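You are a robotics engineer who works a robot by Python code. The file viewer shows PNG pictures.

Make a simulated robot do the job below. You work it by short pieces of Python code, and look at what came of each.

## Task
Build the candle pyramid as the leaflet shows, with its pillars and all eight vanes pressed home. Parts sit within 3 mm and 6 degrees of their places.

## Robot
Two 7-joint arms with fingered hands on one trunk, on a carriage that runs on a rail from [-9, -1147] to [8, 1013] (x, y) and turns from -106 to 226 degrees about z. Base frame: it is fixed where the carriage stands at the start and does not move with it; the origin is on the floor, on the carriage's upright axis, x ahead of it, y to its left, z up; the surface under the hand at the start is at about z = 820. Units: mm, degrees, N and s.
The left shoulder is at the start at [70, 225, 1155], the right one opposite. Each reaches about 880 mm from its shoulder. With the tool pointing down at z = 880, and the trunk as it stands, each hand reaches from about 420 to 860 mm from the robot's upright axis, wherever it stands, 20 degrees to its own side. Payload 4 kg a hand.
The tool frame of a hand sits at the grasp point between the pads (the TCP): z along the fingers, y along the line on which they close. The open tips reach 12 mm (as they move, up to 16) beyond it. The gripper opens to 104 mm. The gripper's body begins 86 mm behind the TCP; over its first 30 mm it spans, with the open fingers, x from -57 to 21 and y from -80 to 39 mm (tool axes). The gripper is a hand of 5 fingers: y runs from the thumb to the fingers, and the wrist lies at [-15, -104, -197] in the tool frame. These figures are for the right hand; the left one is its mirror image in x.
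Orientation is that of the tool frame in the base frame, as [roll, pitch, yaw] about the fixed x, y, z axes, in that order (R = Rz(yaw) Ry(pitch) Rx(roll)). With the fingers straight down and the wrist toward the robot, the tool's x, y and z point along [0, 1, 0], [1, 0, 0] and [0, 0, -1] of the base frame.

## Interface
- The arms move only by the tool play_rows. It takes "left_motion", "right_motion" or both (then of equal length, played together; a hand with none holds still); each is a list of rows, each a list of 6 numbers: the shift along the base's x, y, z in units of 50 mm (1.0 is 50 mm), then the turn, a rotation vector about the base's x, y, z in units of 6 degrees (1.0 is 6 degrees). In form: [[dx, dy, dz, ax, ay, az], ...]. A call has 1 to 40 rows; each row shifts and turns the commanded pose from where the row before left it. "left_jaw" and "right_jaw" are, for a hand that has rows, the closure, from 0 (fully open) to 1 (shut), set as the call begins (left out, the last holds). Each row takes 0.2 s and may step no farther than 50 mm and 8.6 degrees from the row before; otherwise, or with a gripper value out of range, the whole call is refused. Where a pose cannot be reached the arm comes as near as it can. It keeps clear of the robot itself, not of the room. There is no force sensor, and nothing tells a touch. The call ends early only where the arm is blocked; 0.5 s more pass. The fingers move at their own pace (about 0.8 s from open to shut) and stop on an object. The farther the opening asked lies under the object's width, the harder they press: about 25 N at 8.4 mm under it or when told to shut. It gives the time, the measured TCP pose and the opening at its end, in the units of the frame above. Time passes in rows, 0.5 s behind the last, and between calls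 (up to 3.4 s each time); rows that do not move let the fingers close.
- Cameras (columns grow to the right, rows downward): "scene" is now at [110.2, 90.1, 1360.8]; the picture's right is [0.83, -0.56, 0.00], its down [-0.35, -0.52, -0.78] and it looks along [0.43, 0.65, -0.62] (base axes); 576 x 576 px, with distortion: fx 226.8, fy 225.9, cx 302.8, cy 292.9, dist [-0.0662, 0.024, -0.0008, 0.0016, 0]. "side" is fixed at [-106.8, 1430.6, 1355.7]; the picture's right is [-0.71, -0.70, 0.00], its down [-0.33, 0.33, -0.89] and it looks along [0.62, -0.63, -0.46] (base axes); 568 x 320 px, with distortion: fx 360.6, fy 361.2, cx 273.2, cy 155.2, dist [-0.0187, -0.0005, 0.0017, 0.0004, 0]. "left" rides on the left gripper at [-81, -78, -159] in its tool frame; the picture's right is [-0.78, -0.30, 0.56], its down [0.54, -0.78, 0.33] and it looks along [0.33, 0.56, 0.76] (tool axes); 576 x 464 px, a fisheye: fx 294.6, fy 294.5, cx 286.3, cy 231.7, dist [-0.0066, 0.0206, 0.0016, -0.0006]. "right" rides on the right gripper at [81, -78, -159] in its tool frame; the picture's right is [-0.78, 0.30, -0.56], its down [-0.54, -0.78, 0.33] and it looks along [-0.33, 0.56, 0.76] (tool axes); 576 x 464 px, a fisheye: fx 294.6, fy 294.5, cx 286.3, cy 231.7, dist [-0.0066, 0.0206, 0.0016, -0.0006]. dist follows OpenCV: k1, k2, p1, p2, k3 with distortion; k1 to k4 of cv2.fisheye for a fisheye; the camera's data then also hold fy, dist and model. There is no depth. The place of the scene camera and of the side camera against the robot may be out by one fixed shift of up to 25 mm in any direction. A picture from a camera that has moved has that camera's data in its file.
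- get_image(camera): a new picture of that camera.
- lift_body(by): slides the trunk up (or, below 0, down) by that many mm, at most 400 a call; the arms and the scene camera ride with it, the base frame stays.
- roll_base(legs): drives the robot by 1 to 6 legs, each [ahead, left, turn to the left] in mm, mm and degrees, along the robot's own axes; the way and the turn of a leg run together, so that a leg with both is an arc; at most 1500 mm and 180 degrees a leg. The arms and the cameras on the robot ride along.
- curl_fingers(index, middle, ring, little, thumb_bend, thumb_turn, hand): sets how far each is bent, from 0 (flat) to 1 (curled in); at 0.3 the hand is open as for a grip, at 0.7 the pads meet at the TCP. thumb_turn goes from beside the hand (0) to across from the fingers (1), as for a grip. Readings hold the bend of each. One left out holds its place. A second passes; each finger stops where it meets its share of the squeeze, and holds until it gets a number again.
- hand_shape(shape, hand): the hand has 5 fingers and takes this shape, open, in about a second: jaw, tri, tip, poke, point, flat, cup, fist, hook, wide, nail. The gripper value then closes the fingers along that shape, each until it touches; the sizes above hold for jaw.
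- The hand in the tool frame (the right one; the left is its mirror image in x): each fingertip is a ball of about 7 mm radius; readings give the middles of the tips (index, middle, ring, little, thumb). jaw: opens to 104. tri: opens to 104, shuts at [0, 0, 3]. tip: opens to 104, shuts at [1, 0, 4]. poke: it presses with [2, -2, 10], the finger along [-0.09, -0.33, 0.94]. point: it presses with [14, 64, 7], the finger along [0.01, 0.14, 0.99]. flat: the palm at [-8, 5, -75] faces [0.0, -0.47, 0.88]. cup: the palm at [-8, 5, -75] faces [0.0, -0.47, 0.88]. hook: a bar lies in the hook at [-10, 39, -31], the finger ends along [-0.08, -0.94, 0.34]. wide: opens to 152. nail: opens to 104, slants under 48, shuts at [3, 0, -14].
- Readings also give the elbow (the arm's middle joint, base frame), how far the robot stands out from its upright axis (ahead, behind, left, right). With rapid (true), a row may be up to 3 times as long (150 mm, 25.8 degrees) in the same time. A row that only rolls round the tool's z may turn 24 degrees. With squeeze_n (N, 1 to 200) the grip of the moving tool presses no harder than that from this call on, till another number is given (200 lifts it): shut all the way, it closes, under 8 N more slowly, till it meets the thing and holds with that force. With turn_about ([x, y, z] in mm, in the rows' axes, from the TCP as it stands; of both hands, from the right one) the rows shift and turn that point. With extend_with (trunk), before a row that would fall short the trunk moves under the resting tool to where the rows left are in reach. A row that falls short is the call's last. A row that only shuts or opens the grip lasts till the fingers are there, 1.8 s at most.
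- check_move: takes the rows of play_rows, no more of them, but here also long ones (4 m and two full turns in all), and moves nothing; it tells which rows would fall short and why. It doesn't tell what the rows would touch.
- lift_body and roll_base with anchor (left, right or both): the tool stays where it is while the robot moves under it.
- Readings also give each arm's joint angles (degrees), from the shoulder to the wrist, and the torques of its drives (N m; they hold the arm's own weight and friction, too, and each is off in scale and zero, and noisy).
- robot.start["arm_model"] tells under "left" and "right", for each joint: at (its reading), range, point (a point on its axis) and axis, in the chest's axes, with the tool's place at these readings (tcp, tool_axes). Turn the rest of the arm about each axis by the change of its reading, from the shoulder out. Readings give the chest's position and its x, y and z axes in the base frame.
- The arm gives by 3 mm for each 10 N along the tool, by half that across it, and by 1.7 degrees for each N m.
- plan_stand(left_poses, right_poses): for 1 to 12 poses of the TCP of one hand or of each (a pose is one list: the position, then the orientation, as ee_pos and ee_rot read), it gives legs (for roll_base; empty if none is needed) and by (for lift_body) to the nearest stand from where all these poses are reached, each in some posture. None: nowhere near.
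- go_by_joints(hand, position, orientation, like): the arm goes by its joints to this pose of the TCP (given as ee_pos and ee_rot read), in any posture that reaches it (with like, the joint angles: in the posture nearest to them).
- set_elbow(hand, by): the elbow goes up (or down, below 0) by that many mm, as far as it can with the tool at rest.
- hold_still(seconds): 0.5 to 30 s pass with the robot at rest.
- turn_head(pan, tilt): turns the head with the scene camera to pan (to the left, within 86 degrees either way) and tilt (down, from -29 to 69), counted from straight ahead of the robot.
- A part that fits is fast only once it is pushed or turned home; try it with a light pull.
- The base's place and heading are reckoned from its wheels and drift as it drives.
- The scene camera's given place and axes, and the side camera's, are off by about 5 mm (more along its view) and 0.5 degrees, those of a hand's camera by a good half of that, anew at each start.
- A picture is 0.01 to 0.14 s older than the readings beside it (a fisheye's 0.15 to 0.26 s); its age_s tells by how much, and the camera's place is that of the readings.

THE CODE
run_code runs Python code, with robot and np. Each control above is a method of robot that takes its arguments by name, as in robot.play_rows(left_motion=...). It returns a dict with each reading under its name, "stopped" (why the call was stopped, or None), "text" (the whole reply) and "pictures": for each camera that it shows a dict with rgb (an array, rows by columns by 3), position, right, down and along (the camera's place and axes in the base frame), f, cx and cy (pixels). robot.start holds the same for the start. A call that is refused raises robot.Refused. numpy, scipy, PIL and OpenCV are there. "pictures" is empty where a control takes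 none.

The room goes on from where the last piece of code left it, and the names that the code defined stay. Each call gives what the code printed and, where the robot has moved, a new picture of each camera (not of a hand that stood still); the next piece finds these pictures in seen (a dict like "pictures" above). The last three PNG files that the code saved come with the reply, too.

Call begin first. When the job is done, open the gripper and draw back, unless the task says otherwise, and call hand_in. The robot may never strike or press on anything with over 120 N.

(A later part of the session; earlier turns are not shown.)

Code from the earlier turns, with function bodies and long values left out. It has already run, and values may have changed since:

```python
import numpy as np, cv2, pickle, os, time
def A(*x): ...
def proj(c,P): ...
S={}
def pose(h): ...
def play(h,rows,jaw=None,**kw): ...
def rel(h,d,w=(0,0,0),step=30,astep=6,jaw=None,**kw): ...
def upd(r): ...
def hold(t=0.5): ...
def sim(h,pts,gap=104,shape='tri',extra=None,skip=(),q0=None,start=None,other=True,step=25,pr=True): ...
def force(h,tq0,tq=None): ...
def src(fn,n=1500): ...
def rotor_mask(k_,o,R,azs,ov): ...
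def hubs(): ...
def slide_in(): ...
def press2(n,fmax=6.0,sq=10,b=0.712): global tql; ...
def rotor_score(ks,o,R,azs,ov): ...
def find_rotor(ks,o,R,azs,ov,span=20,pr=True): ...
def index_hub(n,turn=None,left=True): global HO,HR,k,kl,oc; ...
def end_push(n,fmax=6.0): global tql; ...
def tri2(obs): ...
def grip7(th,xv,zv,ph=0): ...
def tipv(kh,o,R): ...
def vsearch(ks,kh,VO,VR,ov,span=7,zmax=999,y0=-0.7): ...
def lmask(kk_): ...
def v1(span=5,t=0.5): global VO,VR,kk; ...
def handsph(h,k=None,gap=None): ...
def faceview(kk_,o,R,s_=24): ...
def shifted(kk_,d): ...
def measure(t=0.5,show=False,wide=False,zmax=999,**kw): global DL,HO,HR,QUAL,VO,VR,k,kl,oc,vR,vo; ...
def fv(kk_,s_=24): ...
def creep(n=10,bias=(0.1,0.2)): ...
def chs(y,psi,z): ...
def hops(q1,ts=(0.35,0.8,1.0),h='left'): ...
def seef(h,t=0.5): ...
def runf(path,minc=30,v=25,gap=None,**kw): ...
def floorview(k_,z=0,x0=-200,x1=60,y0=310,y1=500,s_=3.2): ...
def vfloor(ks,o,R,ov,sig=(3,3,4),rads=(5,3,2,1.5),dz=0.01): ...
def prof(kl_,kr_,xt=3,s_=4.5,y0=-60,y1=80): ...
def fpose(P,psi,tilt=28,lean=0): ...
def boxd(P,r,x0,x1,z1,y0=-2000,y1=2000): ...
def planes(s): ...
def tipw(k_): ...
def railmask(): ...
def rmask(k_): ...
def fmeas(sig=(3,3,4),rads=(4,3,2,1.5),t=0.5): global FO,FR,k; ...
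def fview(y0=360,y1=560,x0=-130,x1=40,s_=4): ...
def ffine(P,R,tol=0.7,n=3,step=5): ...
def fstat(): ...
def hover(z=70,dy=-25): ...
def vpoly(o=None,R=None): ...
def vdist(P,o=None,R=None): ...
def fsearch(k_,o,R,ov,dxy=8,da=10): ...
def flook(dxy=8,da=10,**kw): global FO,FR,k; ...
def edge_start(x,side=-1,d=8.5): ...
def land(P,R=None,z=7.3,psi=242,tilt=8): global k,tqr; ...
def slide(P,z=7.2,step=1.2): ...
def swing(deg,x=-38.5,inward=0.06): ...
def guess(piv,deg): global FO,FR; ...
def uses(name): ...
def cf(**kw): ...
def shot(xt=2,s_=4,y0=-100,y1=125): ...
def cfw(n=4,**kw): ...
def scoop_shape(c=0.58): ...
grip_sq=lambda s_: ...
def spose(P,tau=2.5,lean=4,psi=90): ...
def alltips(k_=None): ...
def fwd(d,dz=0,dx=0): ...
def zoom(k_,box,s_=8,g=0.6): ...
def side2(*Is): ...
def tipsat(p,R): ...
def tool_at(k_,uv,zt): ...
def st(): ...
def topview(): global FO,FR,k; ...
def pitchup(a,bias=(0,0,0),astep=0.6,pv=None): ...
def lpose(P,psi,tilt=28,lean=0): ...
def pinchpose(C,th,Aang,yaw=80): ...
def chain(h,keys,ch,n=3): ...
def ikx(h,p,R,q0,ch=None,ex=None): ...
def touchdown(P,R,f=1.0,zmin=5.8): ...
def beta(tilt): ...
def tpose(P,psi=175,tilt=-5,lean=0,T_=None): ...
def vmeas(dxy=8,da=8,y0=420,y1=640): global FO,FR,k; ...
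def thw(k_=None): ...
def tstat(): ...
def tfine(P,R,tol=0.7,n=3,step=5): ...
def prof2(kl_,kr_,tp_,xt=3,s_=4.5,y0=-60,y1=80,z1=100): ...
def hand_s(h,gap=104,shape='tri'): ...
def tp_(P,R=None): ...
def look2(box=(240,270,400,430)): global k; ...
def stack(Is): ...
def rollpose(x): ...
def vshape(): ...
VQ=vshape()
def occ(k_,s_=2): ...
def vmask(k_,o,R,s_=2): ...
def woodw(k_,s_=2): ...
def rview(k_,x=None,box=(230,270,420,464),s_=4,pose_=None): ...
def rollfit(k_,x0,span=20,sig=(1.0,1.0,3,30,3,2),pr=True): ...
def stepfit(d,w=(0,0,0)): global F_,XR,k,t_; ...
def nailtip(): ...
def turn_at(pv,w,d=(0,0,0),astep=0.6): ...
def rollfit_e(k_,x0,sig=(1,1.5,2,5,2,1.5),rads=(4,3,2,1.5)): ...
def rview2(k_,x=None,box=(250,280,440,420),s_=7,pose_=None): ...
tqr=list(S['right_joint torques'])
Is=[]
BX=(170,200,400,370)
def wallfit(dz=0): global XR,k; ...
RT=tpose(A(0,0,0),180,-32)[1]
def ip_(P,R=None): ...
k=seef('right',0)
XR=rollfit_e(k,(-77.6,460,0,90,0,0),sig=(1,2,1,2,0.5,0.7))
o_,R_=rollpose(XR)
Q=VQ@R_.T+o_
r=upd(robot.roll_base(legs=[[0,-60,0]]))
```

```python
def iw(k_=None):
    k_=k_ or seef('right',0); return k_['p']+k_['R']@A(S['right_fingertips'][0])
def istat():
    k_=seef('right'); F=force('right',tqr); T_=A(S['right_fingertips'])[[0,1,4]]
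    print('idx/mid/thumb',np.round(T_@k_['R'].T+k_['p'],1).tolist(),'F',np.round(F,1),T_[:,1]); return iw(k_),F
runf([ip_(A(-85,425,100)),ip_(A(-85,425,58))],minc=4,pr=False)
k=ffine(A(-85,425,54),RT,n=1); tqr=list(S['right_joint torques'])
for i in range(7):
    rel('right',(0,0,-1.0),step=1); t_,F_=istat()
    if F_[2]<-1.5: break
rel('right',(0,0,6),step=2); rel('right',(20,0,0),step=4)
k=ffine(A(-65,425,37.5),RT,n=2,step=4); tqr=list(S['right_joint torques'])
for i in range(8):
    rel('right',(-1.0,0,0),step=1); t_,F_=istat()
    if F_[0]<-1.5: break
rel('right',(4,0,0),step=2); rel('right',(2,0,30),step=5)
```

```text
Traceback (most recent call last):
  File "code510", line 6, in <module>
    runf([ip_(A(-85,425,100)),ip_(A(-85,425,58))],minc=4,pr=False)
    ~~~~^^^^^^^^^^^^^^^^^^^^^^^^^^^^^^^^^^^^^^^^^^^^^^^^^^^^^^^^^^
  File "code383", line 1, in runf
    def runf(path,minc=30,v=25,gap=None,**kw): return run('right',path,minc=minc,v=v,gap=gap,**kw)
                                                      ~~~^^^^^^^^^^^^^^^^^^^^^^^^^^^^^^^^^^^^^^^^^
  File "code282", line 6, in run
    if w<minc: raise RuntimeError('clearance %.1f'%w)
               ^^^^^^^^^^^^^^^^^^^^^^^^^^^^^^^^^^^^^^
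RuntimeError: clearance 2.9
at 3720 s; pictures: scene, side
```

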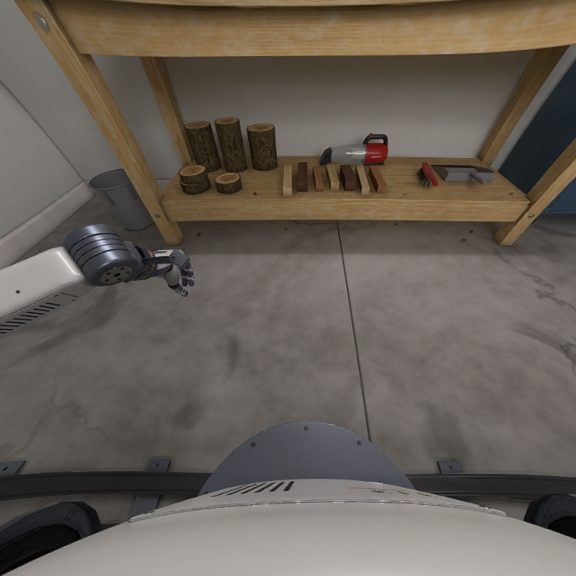

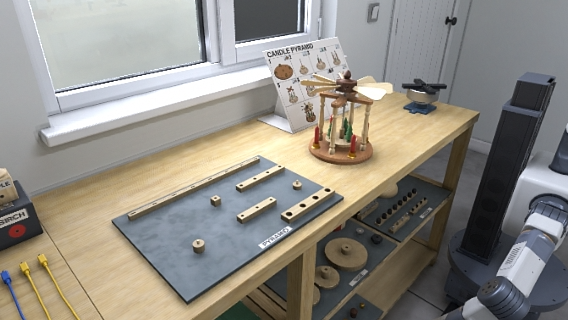

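```python
runf([ip_(A(-78,425,100)),ip_(A(-78,425,58))],minc=4,pr=False)
k=ffine(A(-78,425,54),RT,n=1); tqr=list(S['right_joint torques'])
for i in range(7):
    rel('right',(0,0,-1.0),step=1); t_,F_=istat()
    if F_[2]<-1.5: break
rel('right',(0,0,6),step=2); rel('right',(12,0,0),step=4)
k=ffine(A(-65,425,39),RT,n=2,step=4); tqr=list(S['right_joint torques'])
for i in range(8):
    rel('right',(-1.0,0,0),step=1); t_,F_=istat()
    if F_[0]<-1.5: break
rel('right',(4,0,0),step=2); rel('right',(2,0,30),step=5)
```

```text
ffine 1 [-78.6 424.   54.5] err [ 0.6  1.  -0.5]
idx/mid/thumb [[-78.6, 424.3, 53.2], [-78.9, 440.7, 52.5], [-63.1, 430.8, 43.3]] F [0.3 0.1 0.1] [  8.1   7.9 -10.3]
idx/mid/thumb [[-78.7, 424.0, 52.5], [-79.0, 440.3, 51.8], [-63.2, 430.5, 42.6]] F [0.1 0.2 0.2] [  8.1   7.9 -10.3]
idx/mid/thumb [[-78.5, 423.8, 51.2], [-78.8, 440.1, 50.5], [-63.0, 430.3, 41.3]] F [0.2 0.3 0.2] [  8.1   7.9 -10.3]
idx/mid/thumb [[-78.3, 423.3, 50.5], [-78.6, 439.6, 49.8], [-62.8, 429.8, 40.6]] F [0.1 0.1 0.2] [  8.1   7.9 -10.3]
idx/mid/thumb [[-78.1, 423.8, 49.6], [-78.4, 440.1, 48.9], [-62.6, 430.3, 39.8]] F [0.1 0.1 0.1] [  8.1   7.9 -10.3]
idx/mid/thumb [[-78.8, 424.0, 48.4], [-79.1, 440.3, 47.7], [-63.3, 430.4, 38.6]] F [0.2 0.  0.1] [  8.1   7.9 -10.3]
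idx/mid/thumb [[-78.3, 422.7, 47.5], [-78.5, 439.0, 46.8], [-62.8, 429.2, 37.6]] F [ 0.4  0.1 -1.3] [  8.1   7.9 -10.3]
ffine 2 [-64.5 425.   39.5] err [-0.5  0.  -0.5]
idx/mid/thumb [[-66.9, 426.3, 38.4], [-68.5, 443.5, 38.9], [-50.6, 433.3, 29.7]] F [0.1 0.3 0.4] [  8.1   9.6 -10.4]
idx/mid/thumb [[-66.8, 426.3, 38.4], [-68.4, 443.5, 38.9], [-50.5, 433.3, 29.7]] F [-0.3  0.1 -0. ] [  8.1   9.6 -10.4]
idx/mid/thumb [[-68.3, 426.2, 38.8], [-69.9, 443.4, 39.2], [-52.0, 433.2, 30.0]] F [0.2 0.4 0.3] [  8.1   9.6 -10.4]
idx/mid/thumb [[-69.6, 426.1, 39.0], [-71.2, 443.3, 39.5], [-53.3, 433.0, 30.3]] F [-0.   0.3  0.3] [  8.1   9.6 -10.4]
idx/mid/thumb [[-70.1, 425.4, 38.8], [-71.7, 442.6, 39.3], [-53.8, 432.4, 30.1]] F [-0.2  0.3  0.1] [  8.1   9.6 -10.4]
idx/mid/thumb [[-70.7, 425.2, 39.3], [-72.2, 442.4, 39.7], [-54.4, 432.2, 30.5]] F [-0.1  0.4  0.4] [  8.1   9.6 -10.4]
idx/mid/thumb [[-72.5, 424.9, 38.8], [-72.7, 441.0, 38.2], [-56.1, 431.8, 30.1]] F [-0.7  0.3 -0. ] [  8.1   7.9 -10.4]
idx/mid/thumb [[-72.5, 424.9, 38.8], [-72.7, 441.0, 38.1], [-56.1, 431.8, 30.0]] F [-0.4  0.2  0.1] [  8.1   7.9 -10.4]
at 3746 s; pictures: scene, right, side
```

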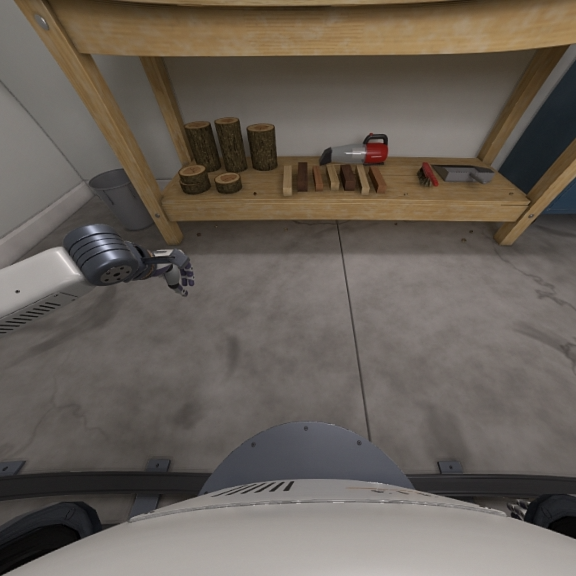

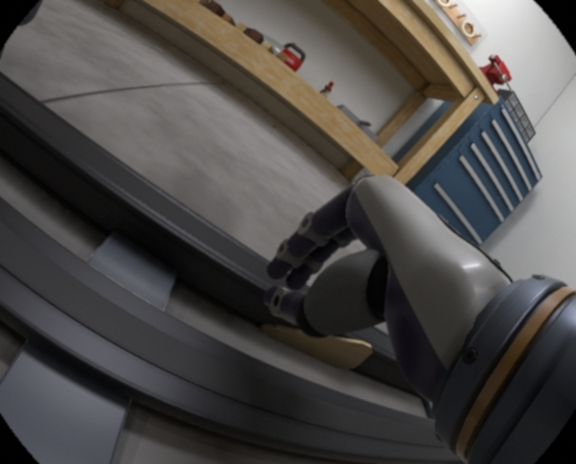

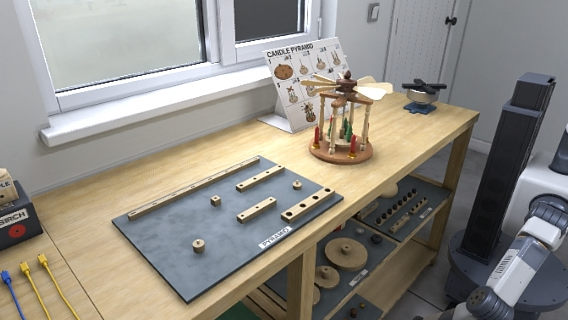

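```python
runf([ip_(A(-70,425,75)),ip_(A(-78,546,75)),ip_(A(-79,546,58))],minc=4,pr=False)
k=ffine(A(-79.5,546,54),RT,n=2)
XR=rollfit_e(k,(-77.6,460,0,90,0,0),sig=(1.5,3,0.7,1,0.3,0.7),rads=(6,4,3,2,1.5)); BX=(120,220,350,390); rview2(k,XR,box=BX,s_=6).save('a.png')
o_,R_=rollpose(XR); Q=VQ@R_.T+o_; print(np.round(Q[Q[:,2]>36],1).tolist()); istat()
```

```text
ffine 2 [-79.9 546.1  54. ] err [ 0.4 -0.1 -0. ]
fit [-0.29  0.39  0.67  0.62 -0.06  0.33] sd [0.74 0.43 0.4  0.7  0.27 0.58] n 45 med 0.17
edge fit [-77.9 460.4   0.7  90.6  -0.1   0.3]
[[-78.4, 566.0, 40.2], [-78.5, 563.7, 41.5], [-78.6, 557.7, 43.0], [-78.6, 553.3, 42.9], [-78.7, 546.1, 41.4], [-78.7, 541.0, 39.5], [-78.8, 535.8, 37.7]]
idx/mid/thumb [[-79.9, 546.1, 54.0], [-80.2, 562.2, 53.3], [-63.6, 553.0, 45.2]] F [-0.4  3.2  1.2] [  8.1   7.9 -10.4]
at 3751 s; pictures: scene, right, side, a.png
```

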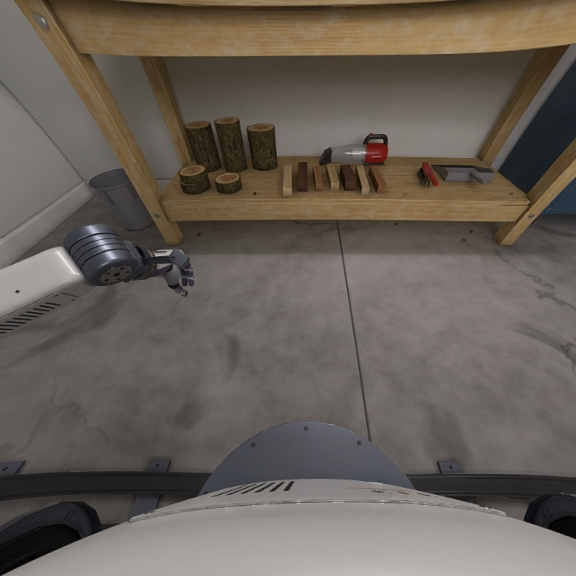

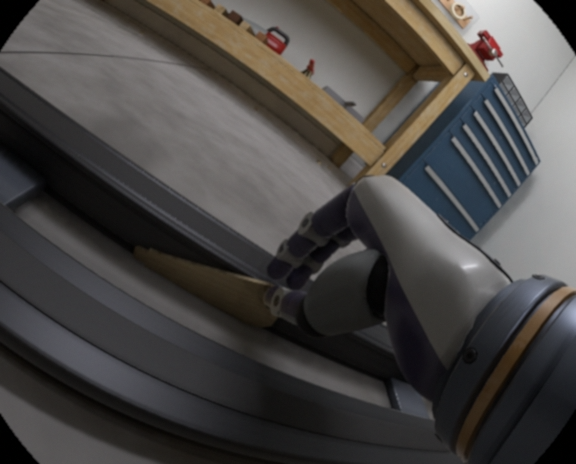

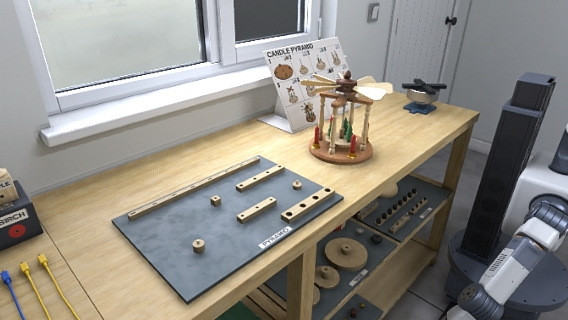

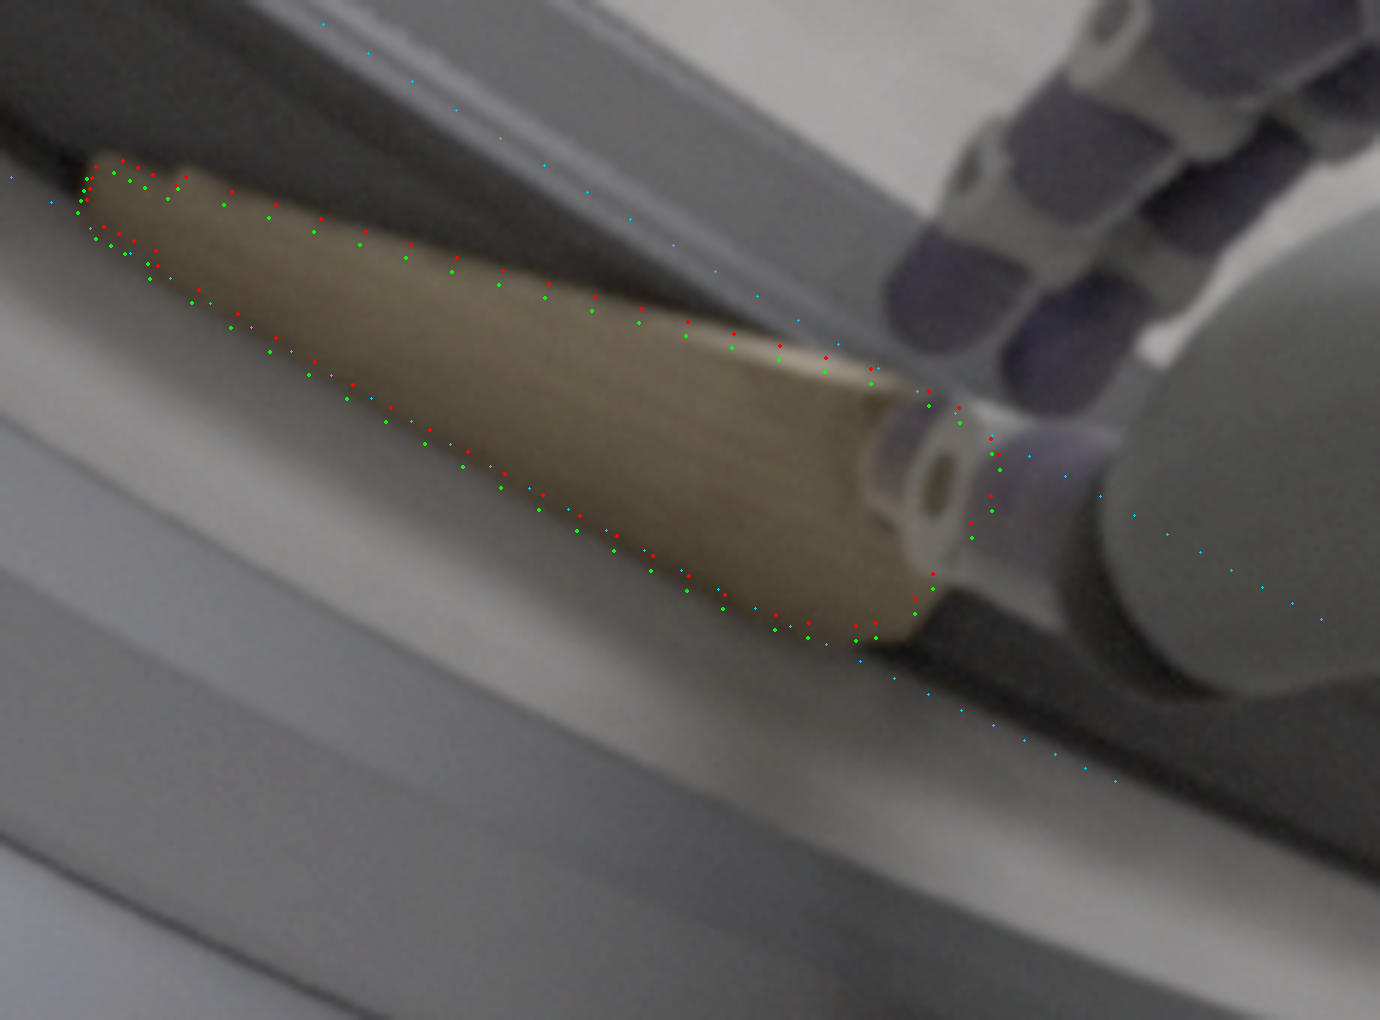

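```python
k=ffine(A(-83,546,51),RT,n=2,step=2); tqr=list(S['right_joint torques'])
for i in range(5):
    rel('right',(0,0,-0.9),step=1); t_,F_=istat()
    if F_[2]<-0.8 or t_[2]<47.8: break
def leanfit():
    global k,XR
    k=seef('right',0); W=np.clip(woodw(k),-1,1)*occ(k)
    c=[(-(W*vmask(k,*rollpose(x))).sum(),list(x)) for x in [XR+A(0,0,0,a,0,0) for a in range(-36,10,3)]]
    XR=rollfit_e(k,min(c)[1],sig=(0.7,1.5,1,4,0.5,0.5),rads=(3,2,1.5)); return rview2(k,XR,box=BX,s_=2)
Is=[leanfit()]
for i in range(9):
    rel('right',(1.6,0,0),step=0.8); t_,F_=istat(); Is.append(leanfit())
    if t_[0]>-70.5 or XR[3]<60: break
stack([side2(*Is[j:j+4]) for j in range(0,len(Is),4)]).save('a.png')
```

```text
ffine 2 [-83.5 547.1  50.9] err [ 0.5 -1.1  0.1]
idx/mid/thumb [[-83.8, 546.3, 50.0], [-84.0, 562.4, 49.3], [-67.5, 553.2, 41.2]] F [-0.   0.1  0.1] [  8.1   7.9 -10.4]
idx/mid/thumb [[-84.2, 546.5, 49.1], [-84.4, 562.6, 48.4], [-67.9, 553.4, 40.3]] F [0.1 0.2 0.2] [  8.1   7.9 -10.4]
idx/mid/thumb [[-83.4, 545.9, 47.7], [-84.3, 563.1, 47.3], [-67.1, 552.8, 38.9]] F [-0.   0.2 -1.1] [  8.1   8.6 -10.4]
fit [ 0.4   0.23  0.45 -0.34 -0.09 -0.21] sd [0.49 0.34 0.56 1.09 0.42 0.39] n 48 med 0.20
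edge fit [-77.5 460.6   1.1  96.3  -0.2   0.1]
idx/mid/thumb [[-81.3, 546.2, 48.2], [-83.1, 563.9, 47.6], [-65.0, 553.1, 39.4]] F [-0.5  0.  -0.7] [  8.1   9.3 -10.4]
fit [-0.21  0.37 -0.15 -5.58  0.07  0.15] sd [0.48 0.37 0.55 1.03 0.42 0.39] n 49 med 0.17
edge fit [-77.7 461.    1.   93.7  -0.1   0.3]
idx/mid/thumb [[-79.2, 545.7, 48.1], [-79.0, 563.9, 46.8], [-62.9, 552.6, 39.3]] F [-0.5 -0.2 -1.8] [  8.1   7.2 -10.4]
fit [ 0.21 -0.97  0.26 -2.43 -0.11 -0.16] sd [0.49 0.42 0.61 1.02 0.44 0.4 ] n 43 med 0.19
edge fit [-77.5 460.    1.2  91.3  -0.2   0.1]
idx/mid/thumb [[-79.6, 546.5, 48.8], [-79.3, 564.7, 47.5], [-63.2, 553.4, 40.0]] F [-0.1 -0.  -0.6] [  8.1   7.2 -10.4]
fit [-0.91  0.92 -0.52 -6.8   0.06  0.48] sd [0.48 0.39 0.59 0.96 0.43 0.39] n 46 med 0.25
edge fit [-78.4 460.9   0.7  90.5  -0.1   0.6]
idx/mid/thumb [[-76.4, 547.2, 48.0], [-77.4, 563.7, 47.2], [-60.1, 554.1, 39.2]] F [ 1.4 -0.4 -1.9] [  8.1   8.5 -10.4]
fit [ 0.4   0.06  0.39  1.73 -0.14 -0.32] sd [0.5  0.38 0.61 0.92 0.43 0.4 ] n 46 med 0.24
edge fit [-78.  461.    1.1  86.2  -0.3   0.3]
idx/mid/thumb [[-75.1, 546.3, 48.0], [-76.5, 563.1, 47.6], [-58.8, 553.2, 39.2]] F [ 0.1  0.2 -0.1] [  8.1   9.1 -10.4]
fit [ 0.14 -0.46 -0.16 -2.33  0.04 -0.15] sd [0.48 0.43 0.61 0.96 0.42 0.38] n 51 med 0.25
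edge fit [-77.9 460.5   0.9  83.9  -0.2   0.1]
idx/mid/thumb [[-74.3, 546.2, 48.6], [-75.7, 563.0, 48.2], [-57.9, 553.2, 39.8]] F [ 0.3 -0.2 -0.2] [  8.1   9.1 -10.4]
fit [-0.25 -0.14 -0.06 -3.64  0.02  0.15] sd [0.49 0.45 0.61 0.99 0.42 0.38] n 51 med 0.19
edge fit [-78.1 460.4   0.9  83.2  -0.2   0.3]
idx/mid/thumb [[-72.4, 545.9, 48.5], [-73.8, 562.7, 48.1], [-56.1, 552.8, 39.7]] F [ 0.4 -0.1  0.1] [  8.1   9.1 -10.4]
fit [ 0.21 -0.18  0.18 -1.92  0.01 -0.1 ] sd [0.49 0.46 0.61 0.96 0.43 0.38] n 52 med 0.21
edge fit [-77.9 460.2   1.1  81.3  -0.2   0.2]
idx/mid/thumb [[-71.7, 546.4, 48.4], [-73.1, 563.2, 48.1], [-55.4, 553.3, 39.7]] F [ 0.2 -0.2 -0.2] [  8.1   9.1 -10.4]
fit [-0.22  0.41 -0.14 -1.91 -0.01  0.06] sd [0.49 0.5  0.63 0.99 0.43 0.39] n 48 med 0.20
edge fit [-78.1 460.6   0.9  79.4  -0.2   0.2]
idx/mid/thumb [[-69.1, 546.5, 48.5], [-70.5, 563.3, 48.2], [-52.8, 553.4, 39.8]] F [ 0.4 -0.  -0.1] [  8.1   9.1 -10.4]
fit [ 0.35  0.31  1.01  2.73 -0.26 -0.21] sd [0.5  0.54 0.65 1.07 0.43 0.39] n 45 med 0.35
edge fit [-77.8 460.9   1.9  79.1  -0.5   0. ]
at 3767 s; pictures: scene, right, side, a.png
```

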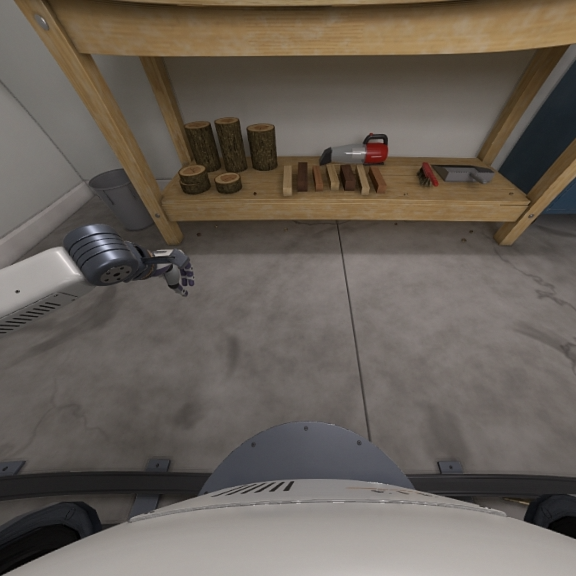

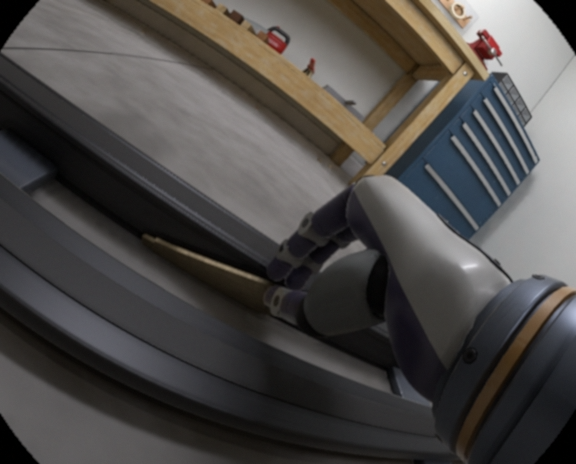

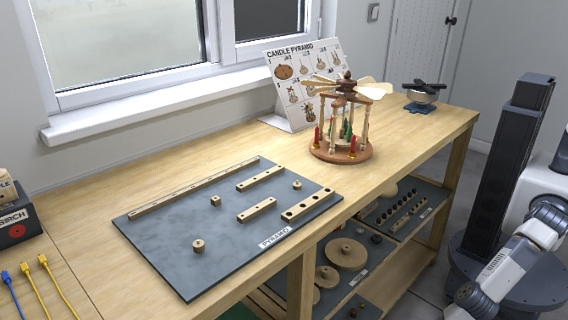

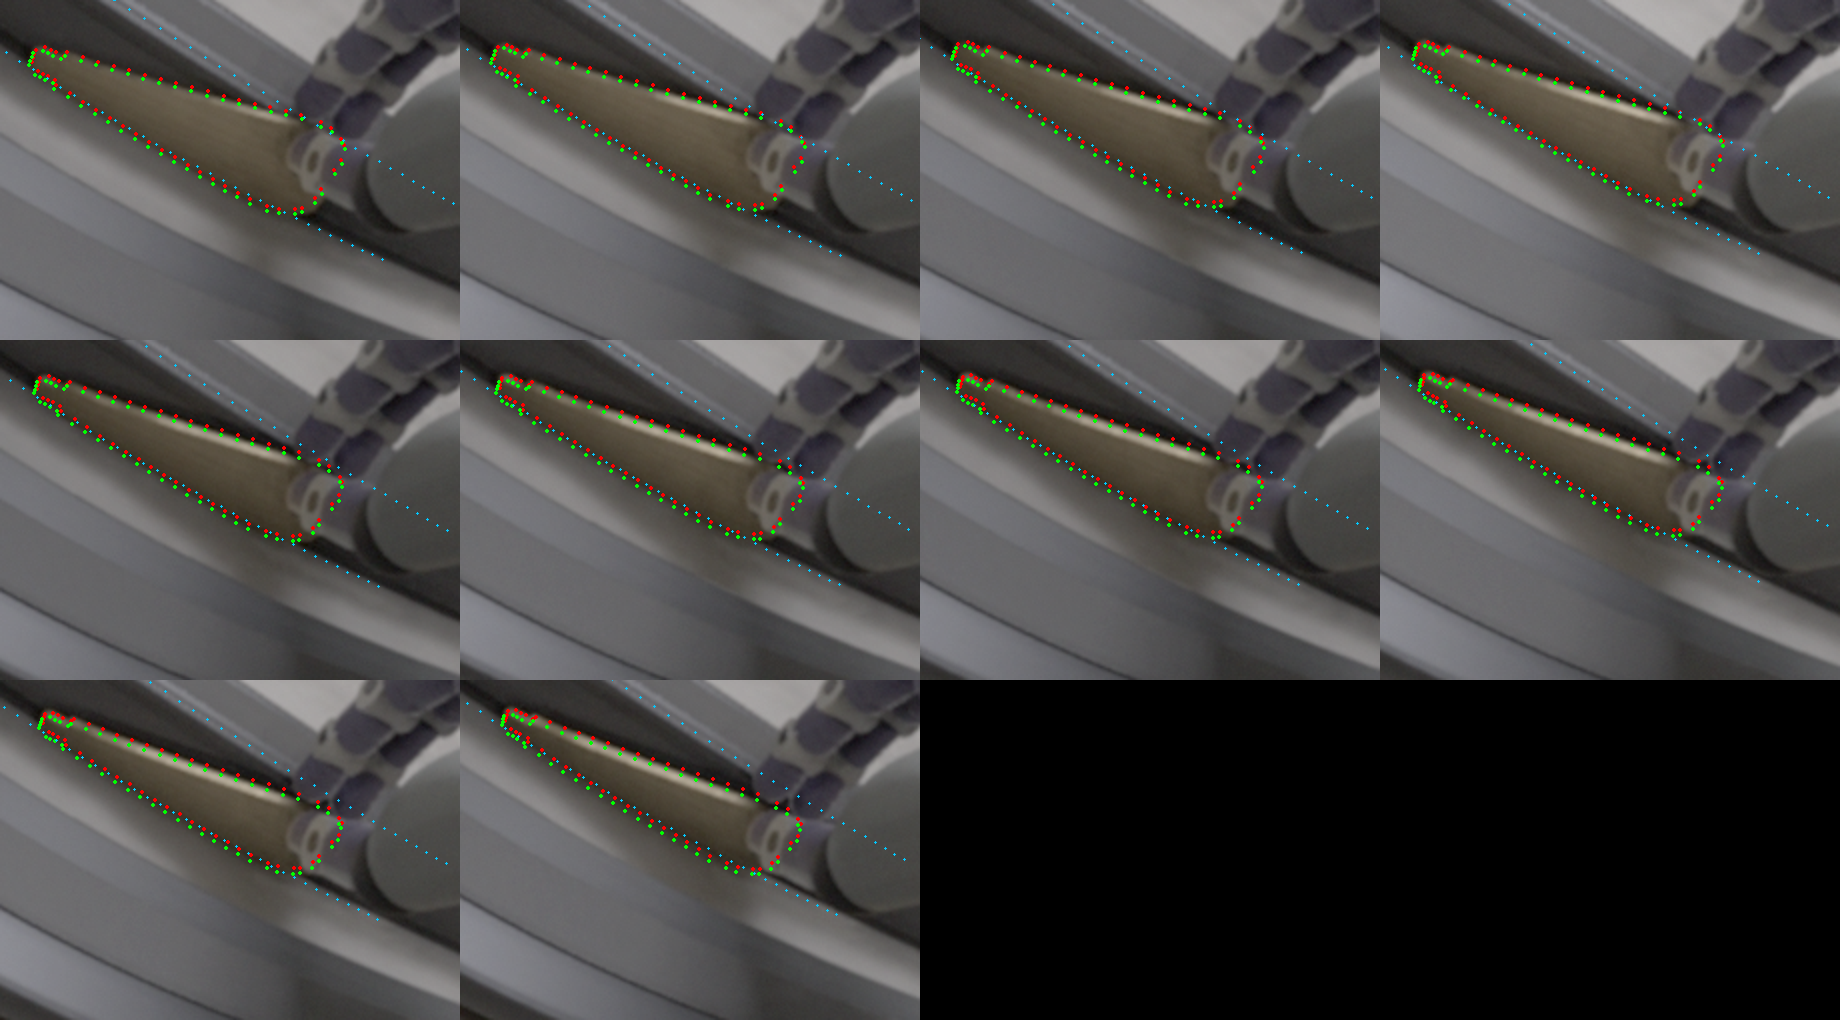

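```python
rel('right',(-2.2,0,0),step=0.8); t_,F_=istat(); Is=[leanfit()]
for i in range(4):
    rel('right',(0,0,0.7),step=0.7); t_,F_=istat(); Is.append(leanfit())
    if XR[3]<73: break
side2(*Is[-4:]).save('a.png'); rview2(k,XR,box=BX,s_=6).save('b.png')
```

```text
idx/mid/thumb [[-70.9, 545.7, 48.0], [-72.3, 562.5, 47.7], [-54.6, 552.6, 39.2]] F [ 1.  -0.4 -0.1] [  8.1   9.1 -10.4]
fit [ 0.23 -0.11  0.13 -0.31 -0.06 -0.23] sd [0.49 0.42 0.63 1.01 0.43 0.39] n 46 med 0.26
edge fit [-77.5 460.8   2.1  81.8  -0.5  -0.2]
idx/mid/thumb [[-70.9, 545.1, 48.8], [-72.3, 561.9, 48.4], [-54.6, 552.0, 40.0]] F [ 0.3 -0.4 -0.4] [  8.1   9.1 -10.4]
fit [ 0.41 -0.4   0.34 -0.93  0.05 -0.13] sd [0.49 0.44 0.63 1.07 0.43 0.39] n 47 med 0.28
edge fit [-77.1 460.4   2.4  83.9  -0.5  -0.3]
idx/mid/thumb [[-71.5, 544.7, 49.6], [-72.9, 561.5, 49.2], [-55.2, 551.6, 40.8]] F [-0.  -0.1 -0.1] [  8.1   9.1 -10.4]
fit [-0.14 -0.09  0.18 -2.3  -0.04  0.1 ] sd [0.5  0.57 0.6  1.08 0.43 0.39] n 50 med 0.33
edge fit [-77.3 460.3   2.6  84.6  -0.5  -0.2]
idx/mid/thumb [[-71.7, 545.1, 49.8], [-73.1, 561.9, 49.5], [-55.4, 552.0, 41.1]] F [ 0.5 -0.2 -0.1] [  8.1   9.1 -10.4]
fit [-0.12  0.08  0.1  -0.5  -0.01  0.07] sd [0.49 0.52 0.61 1.11 0.43 0.39] n 47 med 0.33
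edge fit [-77.4 460.4   2.7  84.1  -0.5  -0.2]
idx/mid/thumb [[-71.3, 545.8, 51.2], [-72.7, 562.6, 50.8], [-55.0, 552.7, 42.4]] F [ 0.5 -0.   0.1] [  8.1   9.1 -10.4]
fit [-0.07  0.58 -0.28 -0.97  0.1   0.05] sd [0.49 0.45 0.63 1.08 0.43 0.39] n 45 med 0.31
edge fit [-77.4 461.    2.4  83.1  -0.4  -0.1]
at 3772 s; pictures: scene, right, side, a.png, b.png
```

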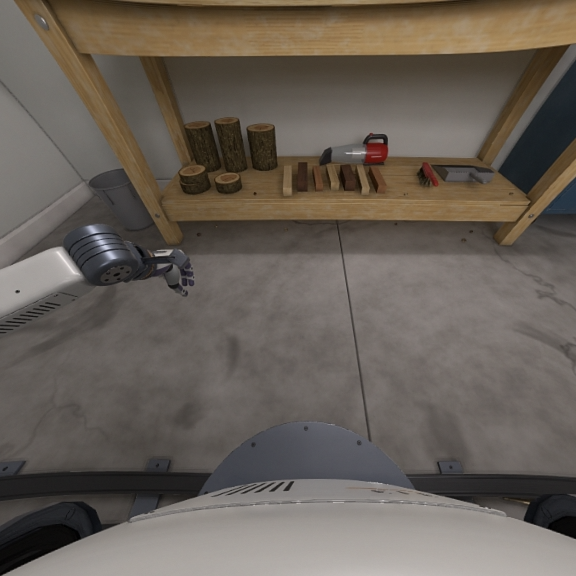

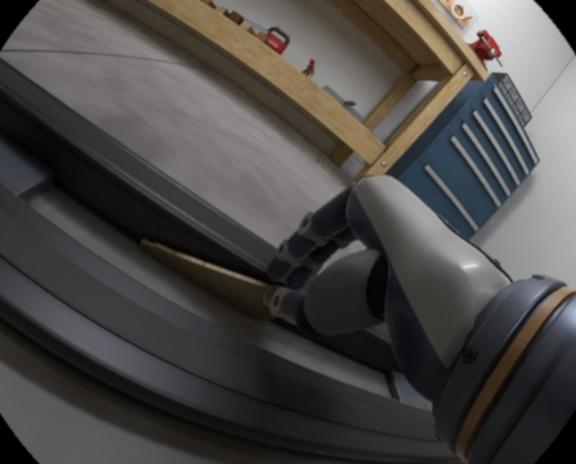

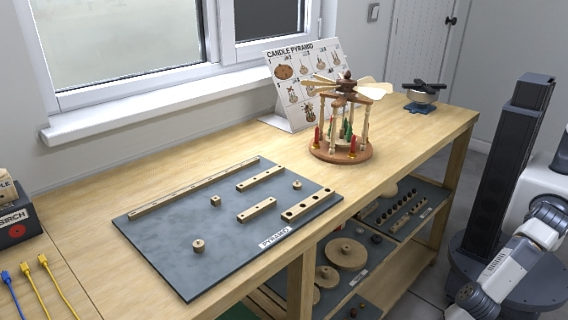

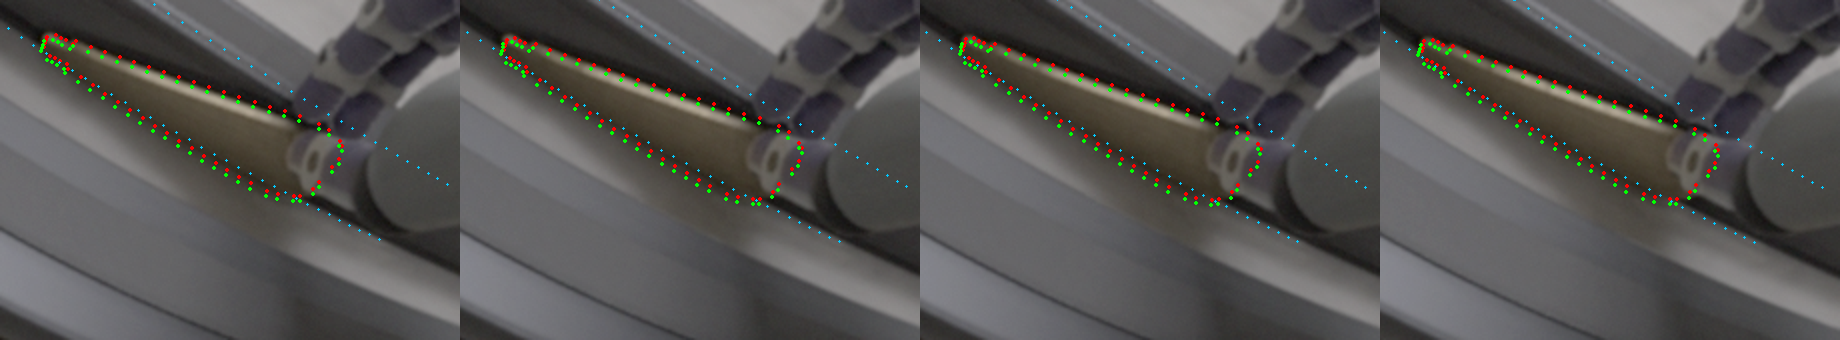

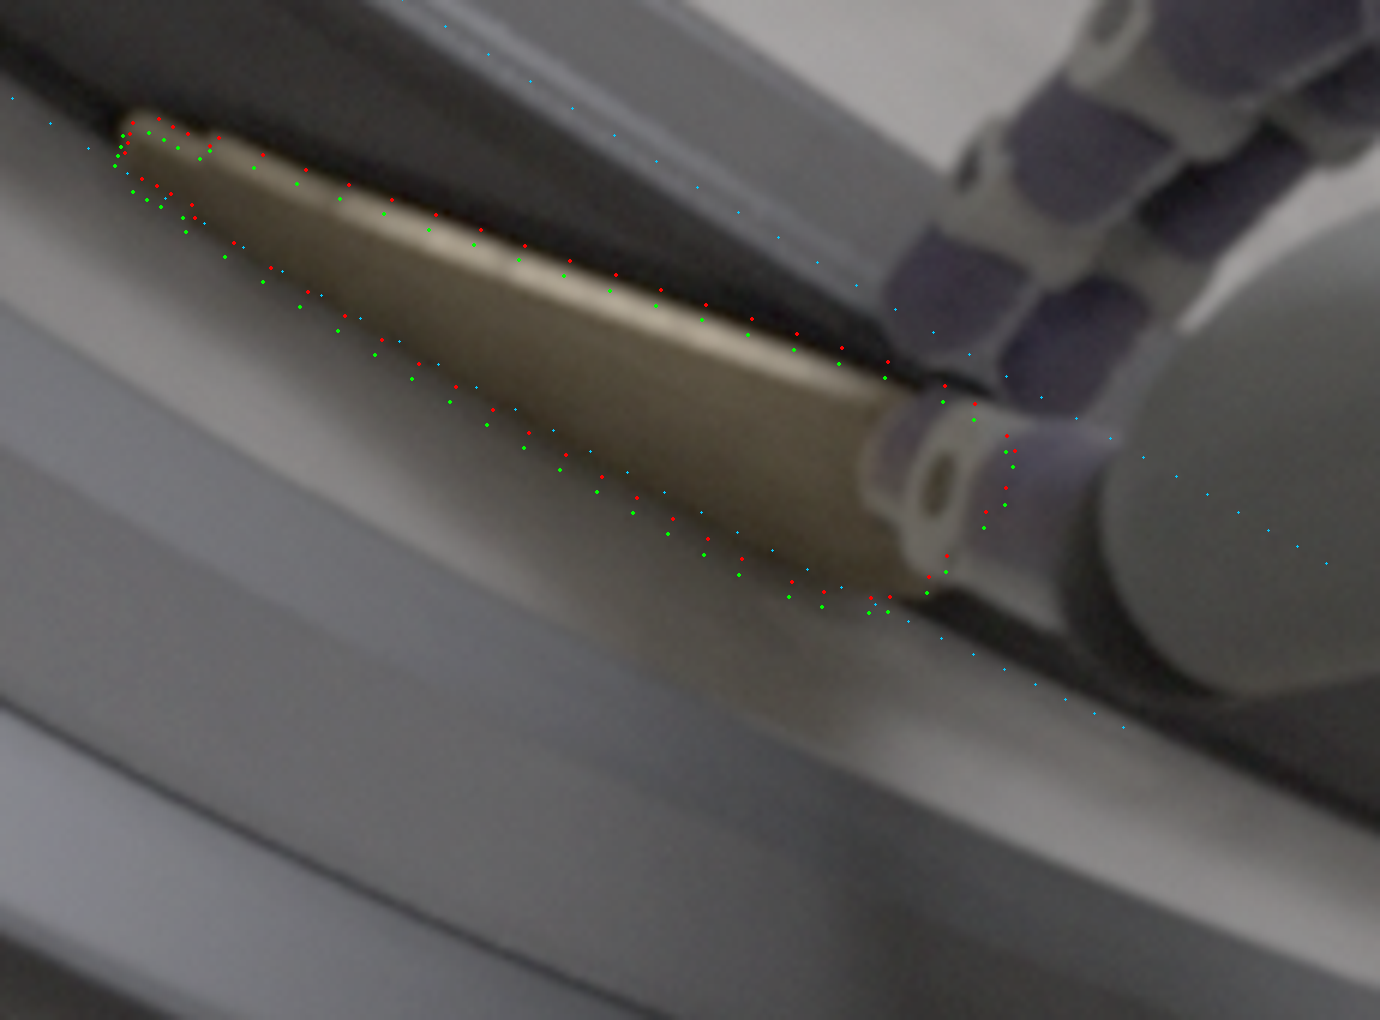

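```python
src('escore')
def leanfit(th=None):
    global k,XR
    k=seef('right',0); I=cv2.GaussianBlur(np.asarray(k['rgb']).astype(np.float32),(0,0),0.6); Lm=(I.sum(2)/3)**0.6; oc=occ(k,1)
    def val(P):
        u=proj(k,P).astype(np.float32); return cv2.remap(Lm,u[None,:,0],u[None,:,1],cv2.INTER_LINEAR)[0],cv2.remap(oc,u[None,:,0],u[None,:,1],cv2.INTER_NEAREST)[0]
    c=[]; Q=VQ[(VQ[:,0]>0)&(VQ[:,2]>25)&(VQ[:,2]<85)]
    for a in np.arange(45,93,0.5):
        x=A(-77.8,460.5,0.7,a,0,0.2); o,R=rollpose(x); m,w=val(Q@R.T+o); b,_=val((Q+A(0,3,0))@R.T+o); f,_=val((Q-A(0,3,0))@R.T+o); c.append((-((2*m-b-f)*w).sum(),list(x)))
    XR=A(min(c)[1]); print('   lean',XR[3],'score %.0f'%-min(c)[0]); return rview2(k,XR,box=BX,s_=2)
leanfit(); rview2(k,XR,box=BX,s_=6).save('b.png')
t_=thw(k); print('on the thumb would be %.1f'%np.degrees(np.arctan2(t_[2],t_[0]+77.8)+np.arccos((((t_[0]+77.8)**2+t_[2]**2)+42.6**2-49)/(2*42.6*np.hypot(t_[0]+77.8,t_[2])))))
```

```text
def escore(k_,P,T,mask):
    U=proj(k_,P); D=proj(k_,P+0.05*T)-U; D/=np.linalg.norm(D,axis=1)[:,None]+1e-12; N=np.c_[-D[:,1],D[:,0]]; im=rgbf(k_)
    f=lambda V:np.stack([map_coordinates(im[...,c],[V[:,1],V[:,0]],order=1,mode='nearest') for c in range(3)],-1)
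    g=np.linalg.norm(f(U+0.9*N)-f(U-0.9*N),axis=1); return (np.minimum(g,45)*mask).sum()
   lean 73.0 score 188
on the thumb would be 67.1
at 3772 s; pictures: b.png
```

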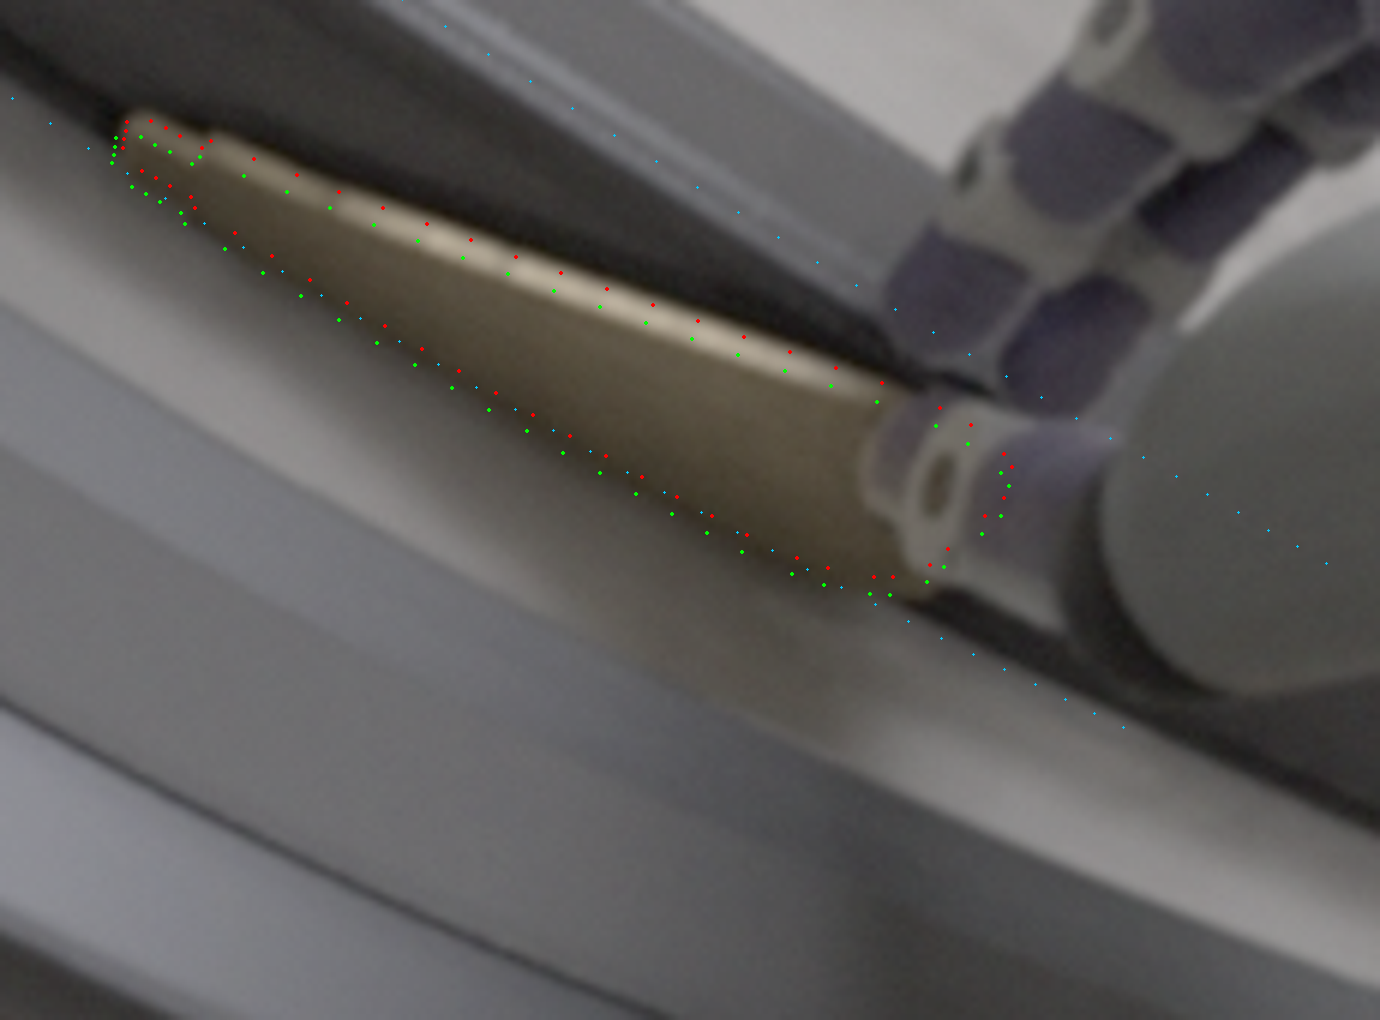

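```python
Is=[]
rel('right',(0.8,0,-1.6),step=0.8); t_,F_=istat(); Is.append(leanfit())
for i in range(7):
    dx=np.clip((-69.5-t_[0])*0.6,-0.7,0.7)
    rel('right',(dx,0,-1.6),step=0.8); t_,F_=istat(); Is.append(leanfit())
    if F_[2]<-1.8 or t_[2]<38.5: break
stack([side2(*Is[j:j+4]) for j in range(0,len(Is),4)]).save('a.png'); rview2(k,XR,box=BX,s_=6).save('b.png')
```

```text
idx/mid/thumb [[-70.7, 545.6, 49.9], [-72.1, 562.4, 49.5], [-54.4, 552.5, 41.1]] F [ 0.3 -0.1  0.1] [  8.1   9.1 -10.4]
   lean 72.0 score 184
idx/mid/thumb [[-69.9, 547.0, 48.2], [-71.3, 563.8, 47.8], [-53.5, 553.9, 39.4]] F [0.5 0.1 0.4] [  8.1   9.1 -10.4]
   lean 71.0 score 196
idx/mid/thumb [[-69.3, 545.9, 46.5], [-70.7, 562.7, 46.1], [-52.9, 552.8, 37.7]] F [ 0.6 -0.2 -0.1] [  8.1   9.1 -10.4]
   lean 69.5 score 205
idx/mid/thumb [[-69.3, 546.5, 45.2], [-70.7, 563.3, 44.8], [-53.0, 553.4, 36.4]] F [0.6 0.1 0.3] [  8.1   9.1 -10.4]
   lean 69.5 score 195
idx/mid/thumb [[-68.8, 546.5, 43.5], [-70.2, 563.3, 43.1], [-52.4, 553.4, 34.7]] F [0.9 0.1 0.3] [  8.1   9.1 -10.4]
   lean 67.0 score 209
idx/mid/thumb [[-69.7, 546.8, 42.0], [-71.1, 563.6, 41.7], [-53.4, 553.7, 33.3]] F [ 0.7 -0.1 -0. ] [  8.1   9.1 -10.4]
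   lean 66.5 score 203
idx/mid/thumb [[-68.8, 546.7, 41.2], [-70.2, 563.5, 40.8], [-52.5, 553.6, 32.4]] F [ 0.5 -0.2 -0.1] [  8.1   9.1 -10.4]
   lean 66.0 score 197
idx/mid/thumb [[-68.8, 545.8, 38.2], [-70.2, 562.6, 37.9], [-52.5, 552.7, 29.5]] F [ 0.5  0.2 -0.1] [  8.1   9.1 -10.4]
   lean 64.0 score 190
at 3783 s; pictures: scene, right, side, a.png, b.png
```

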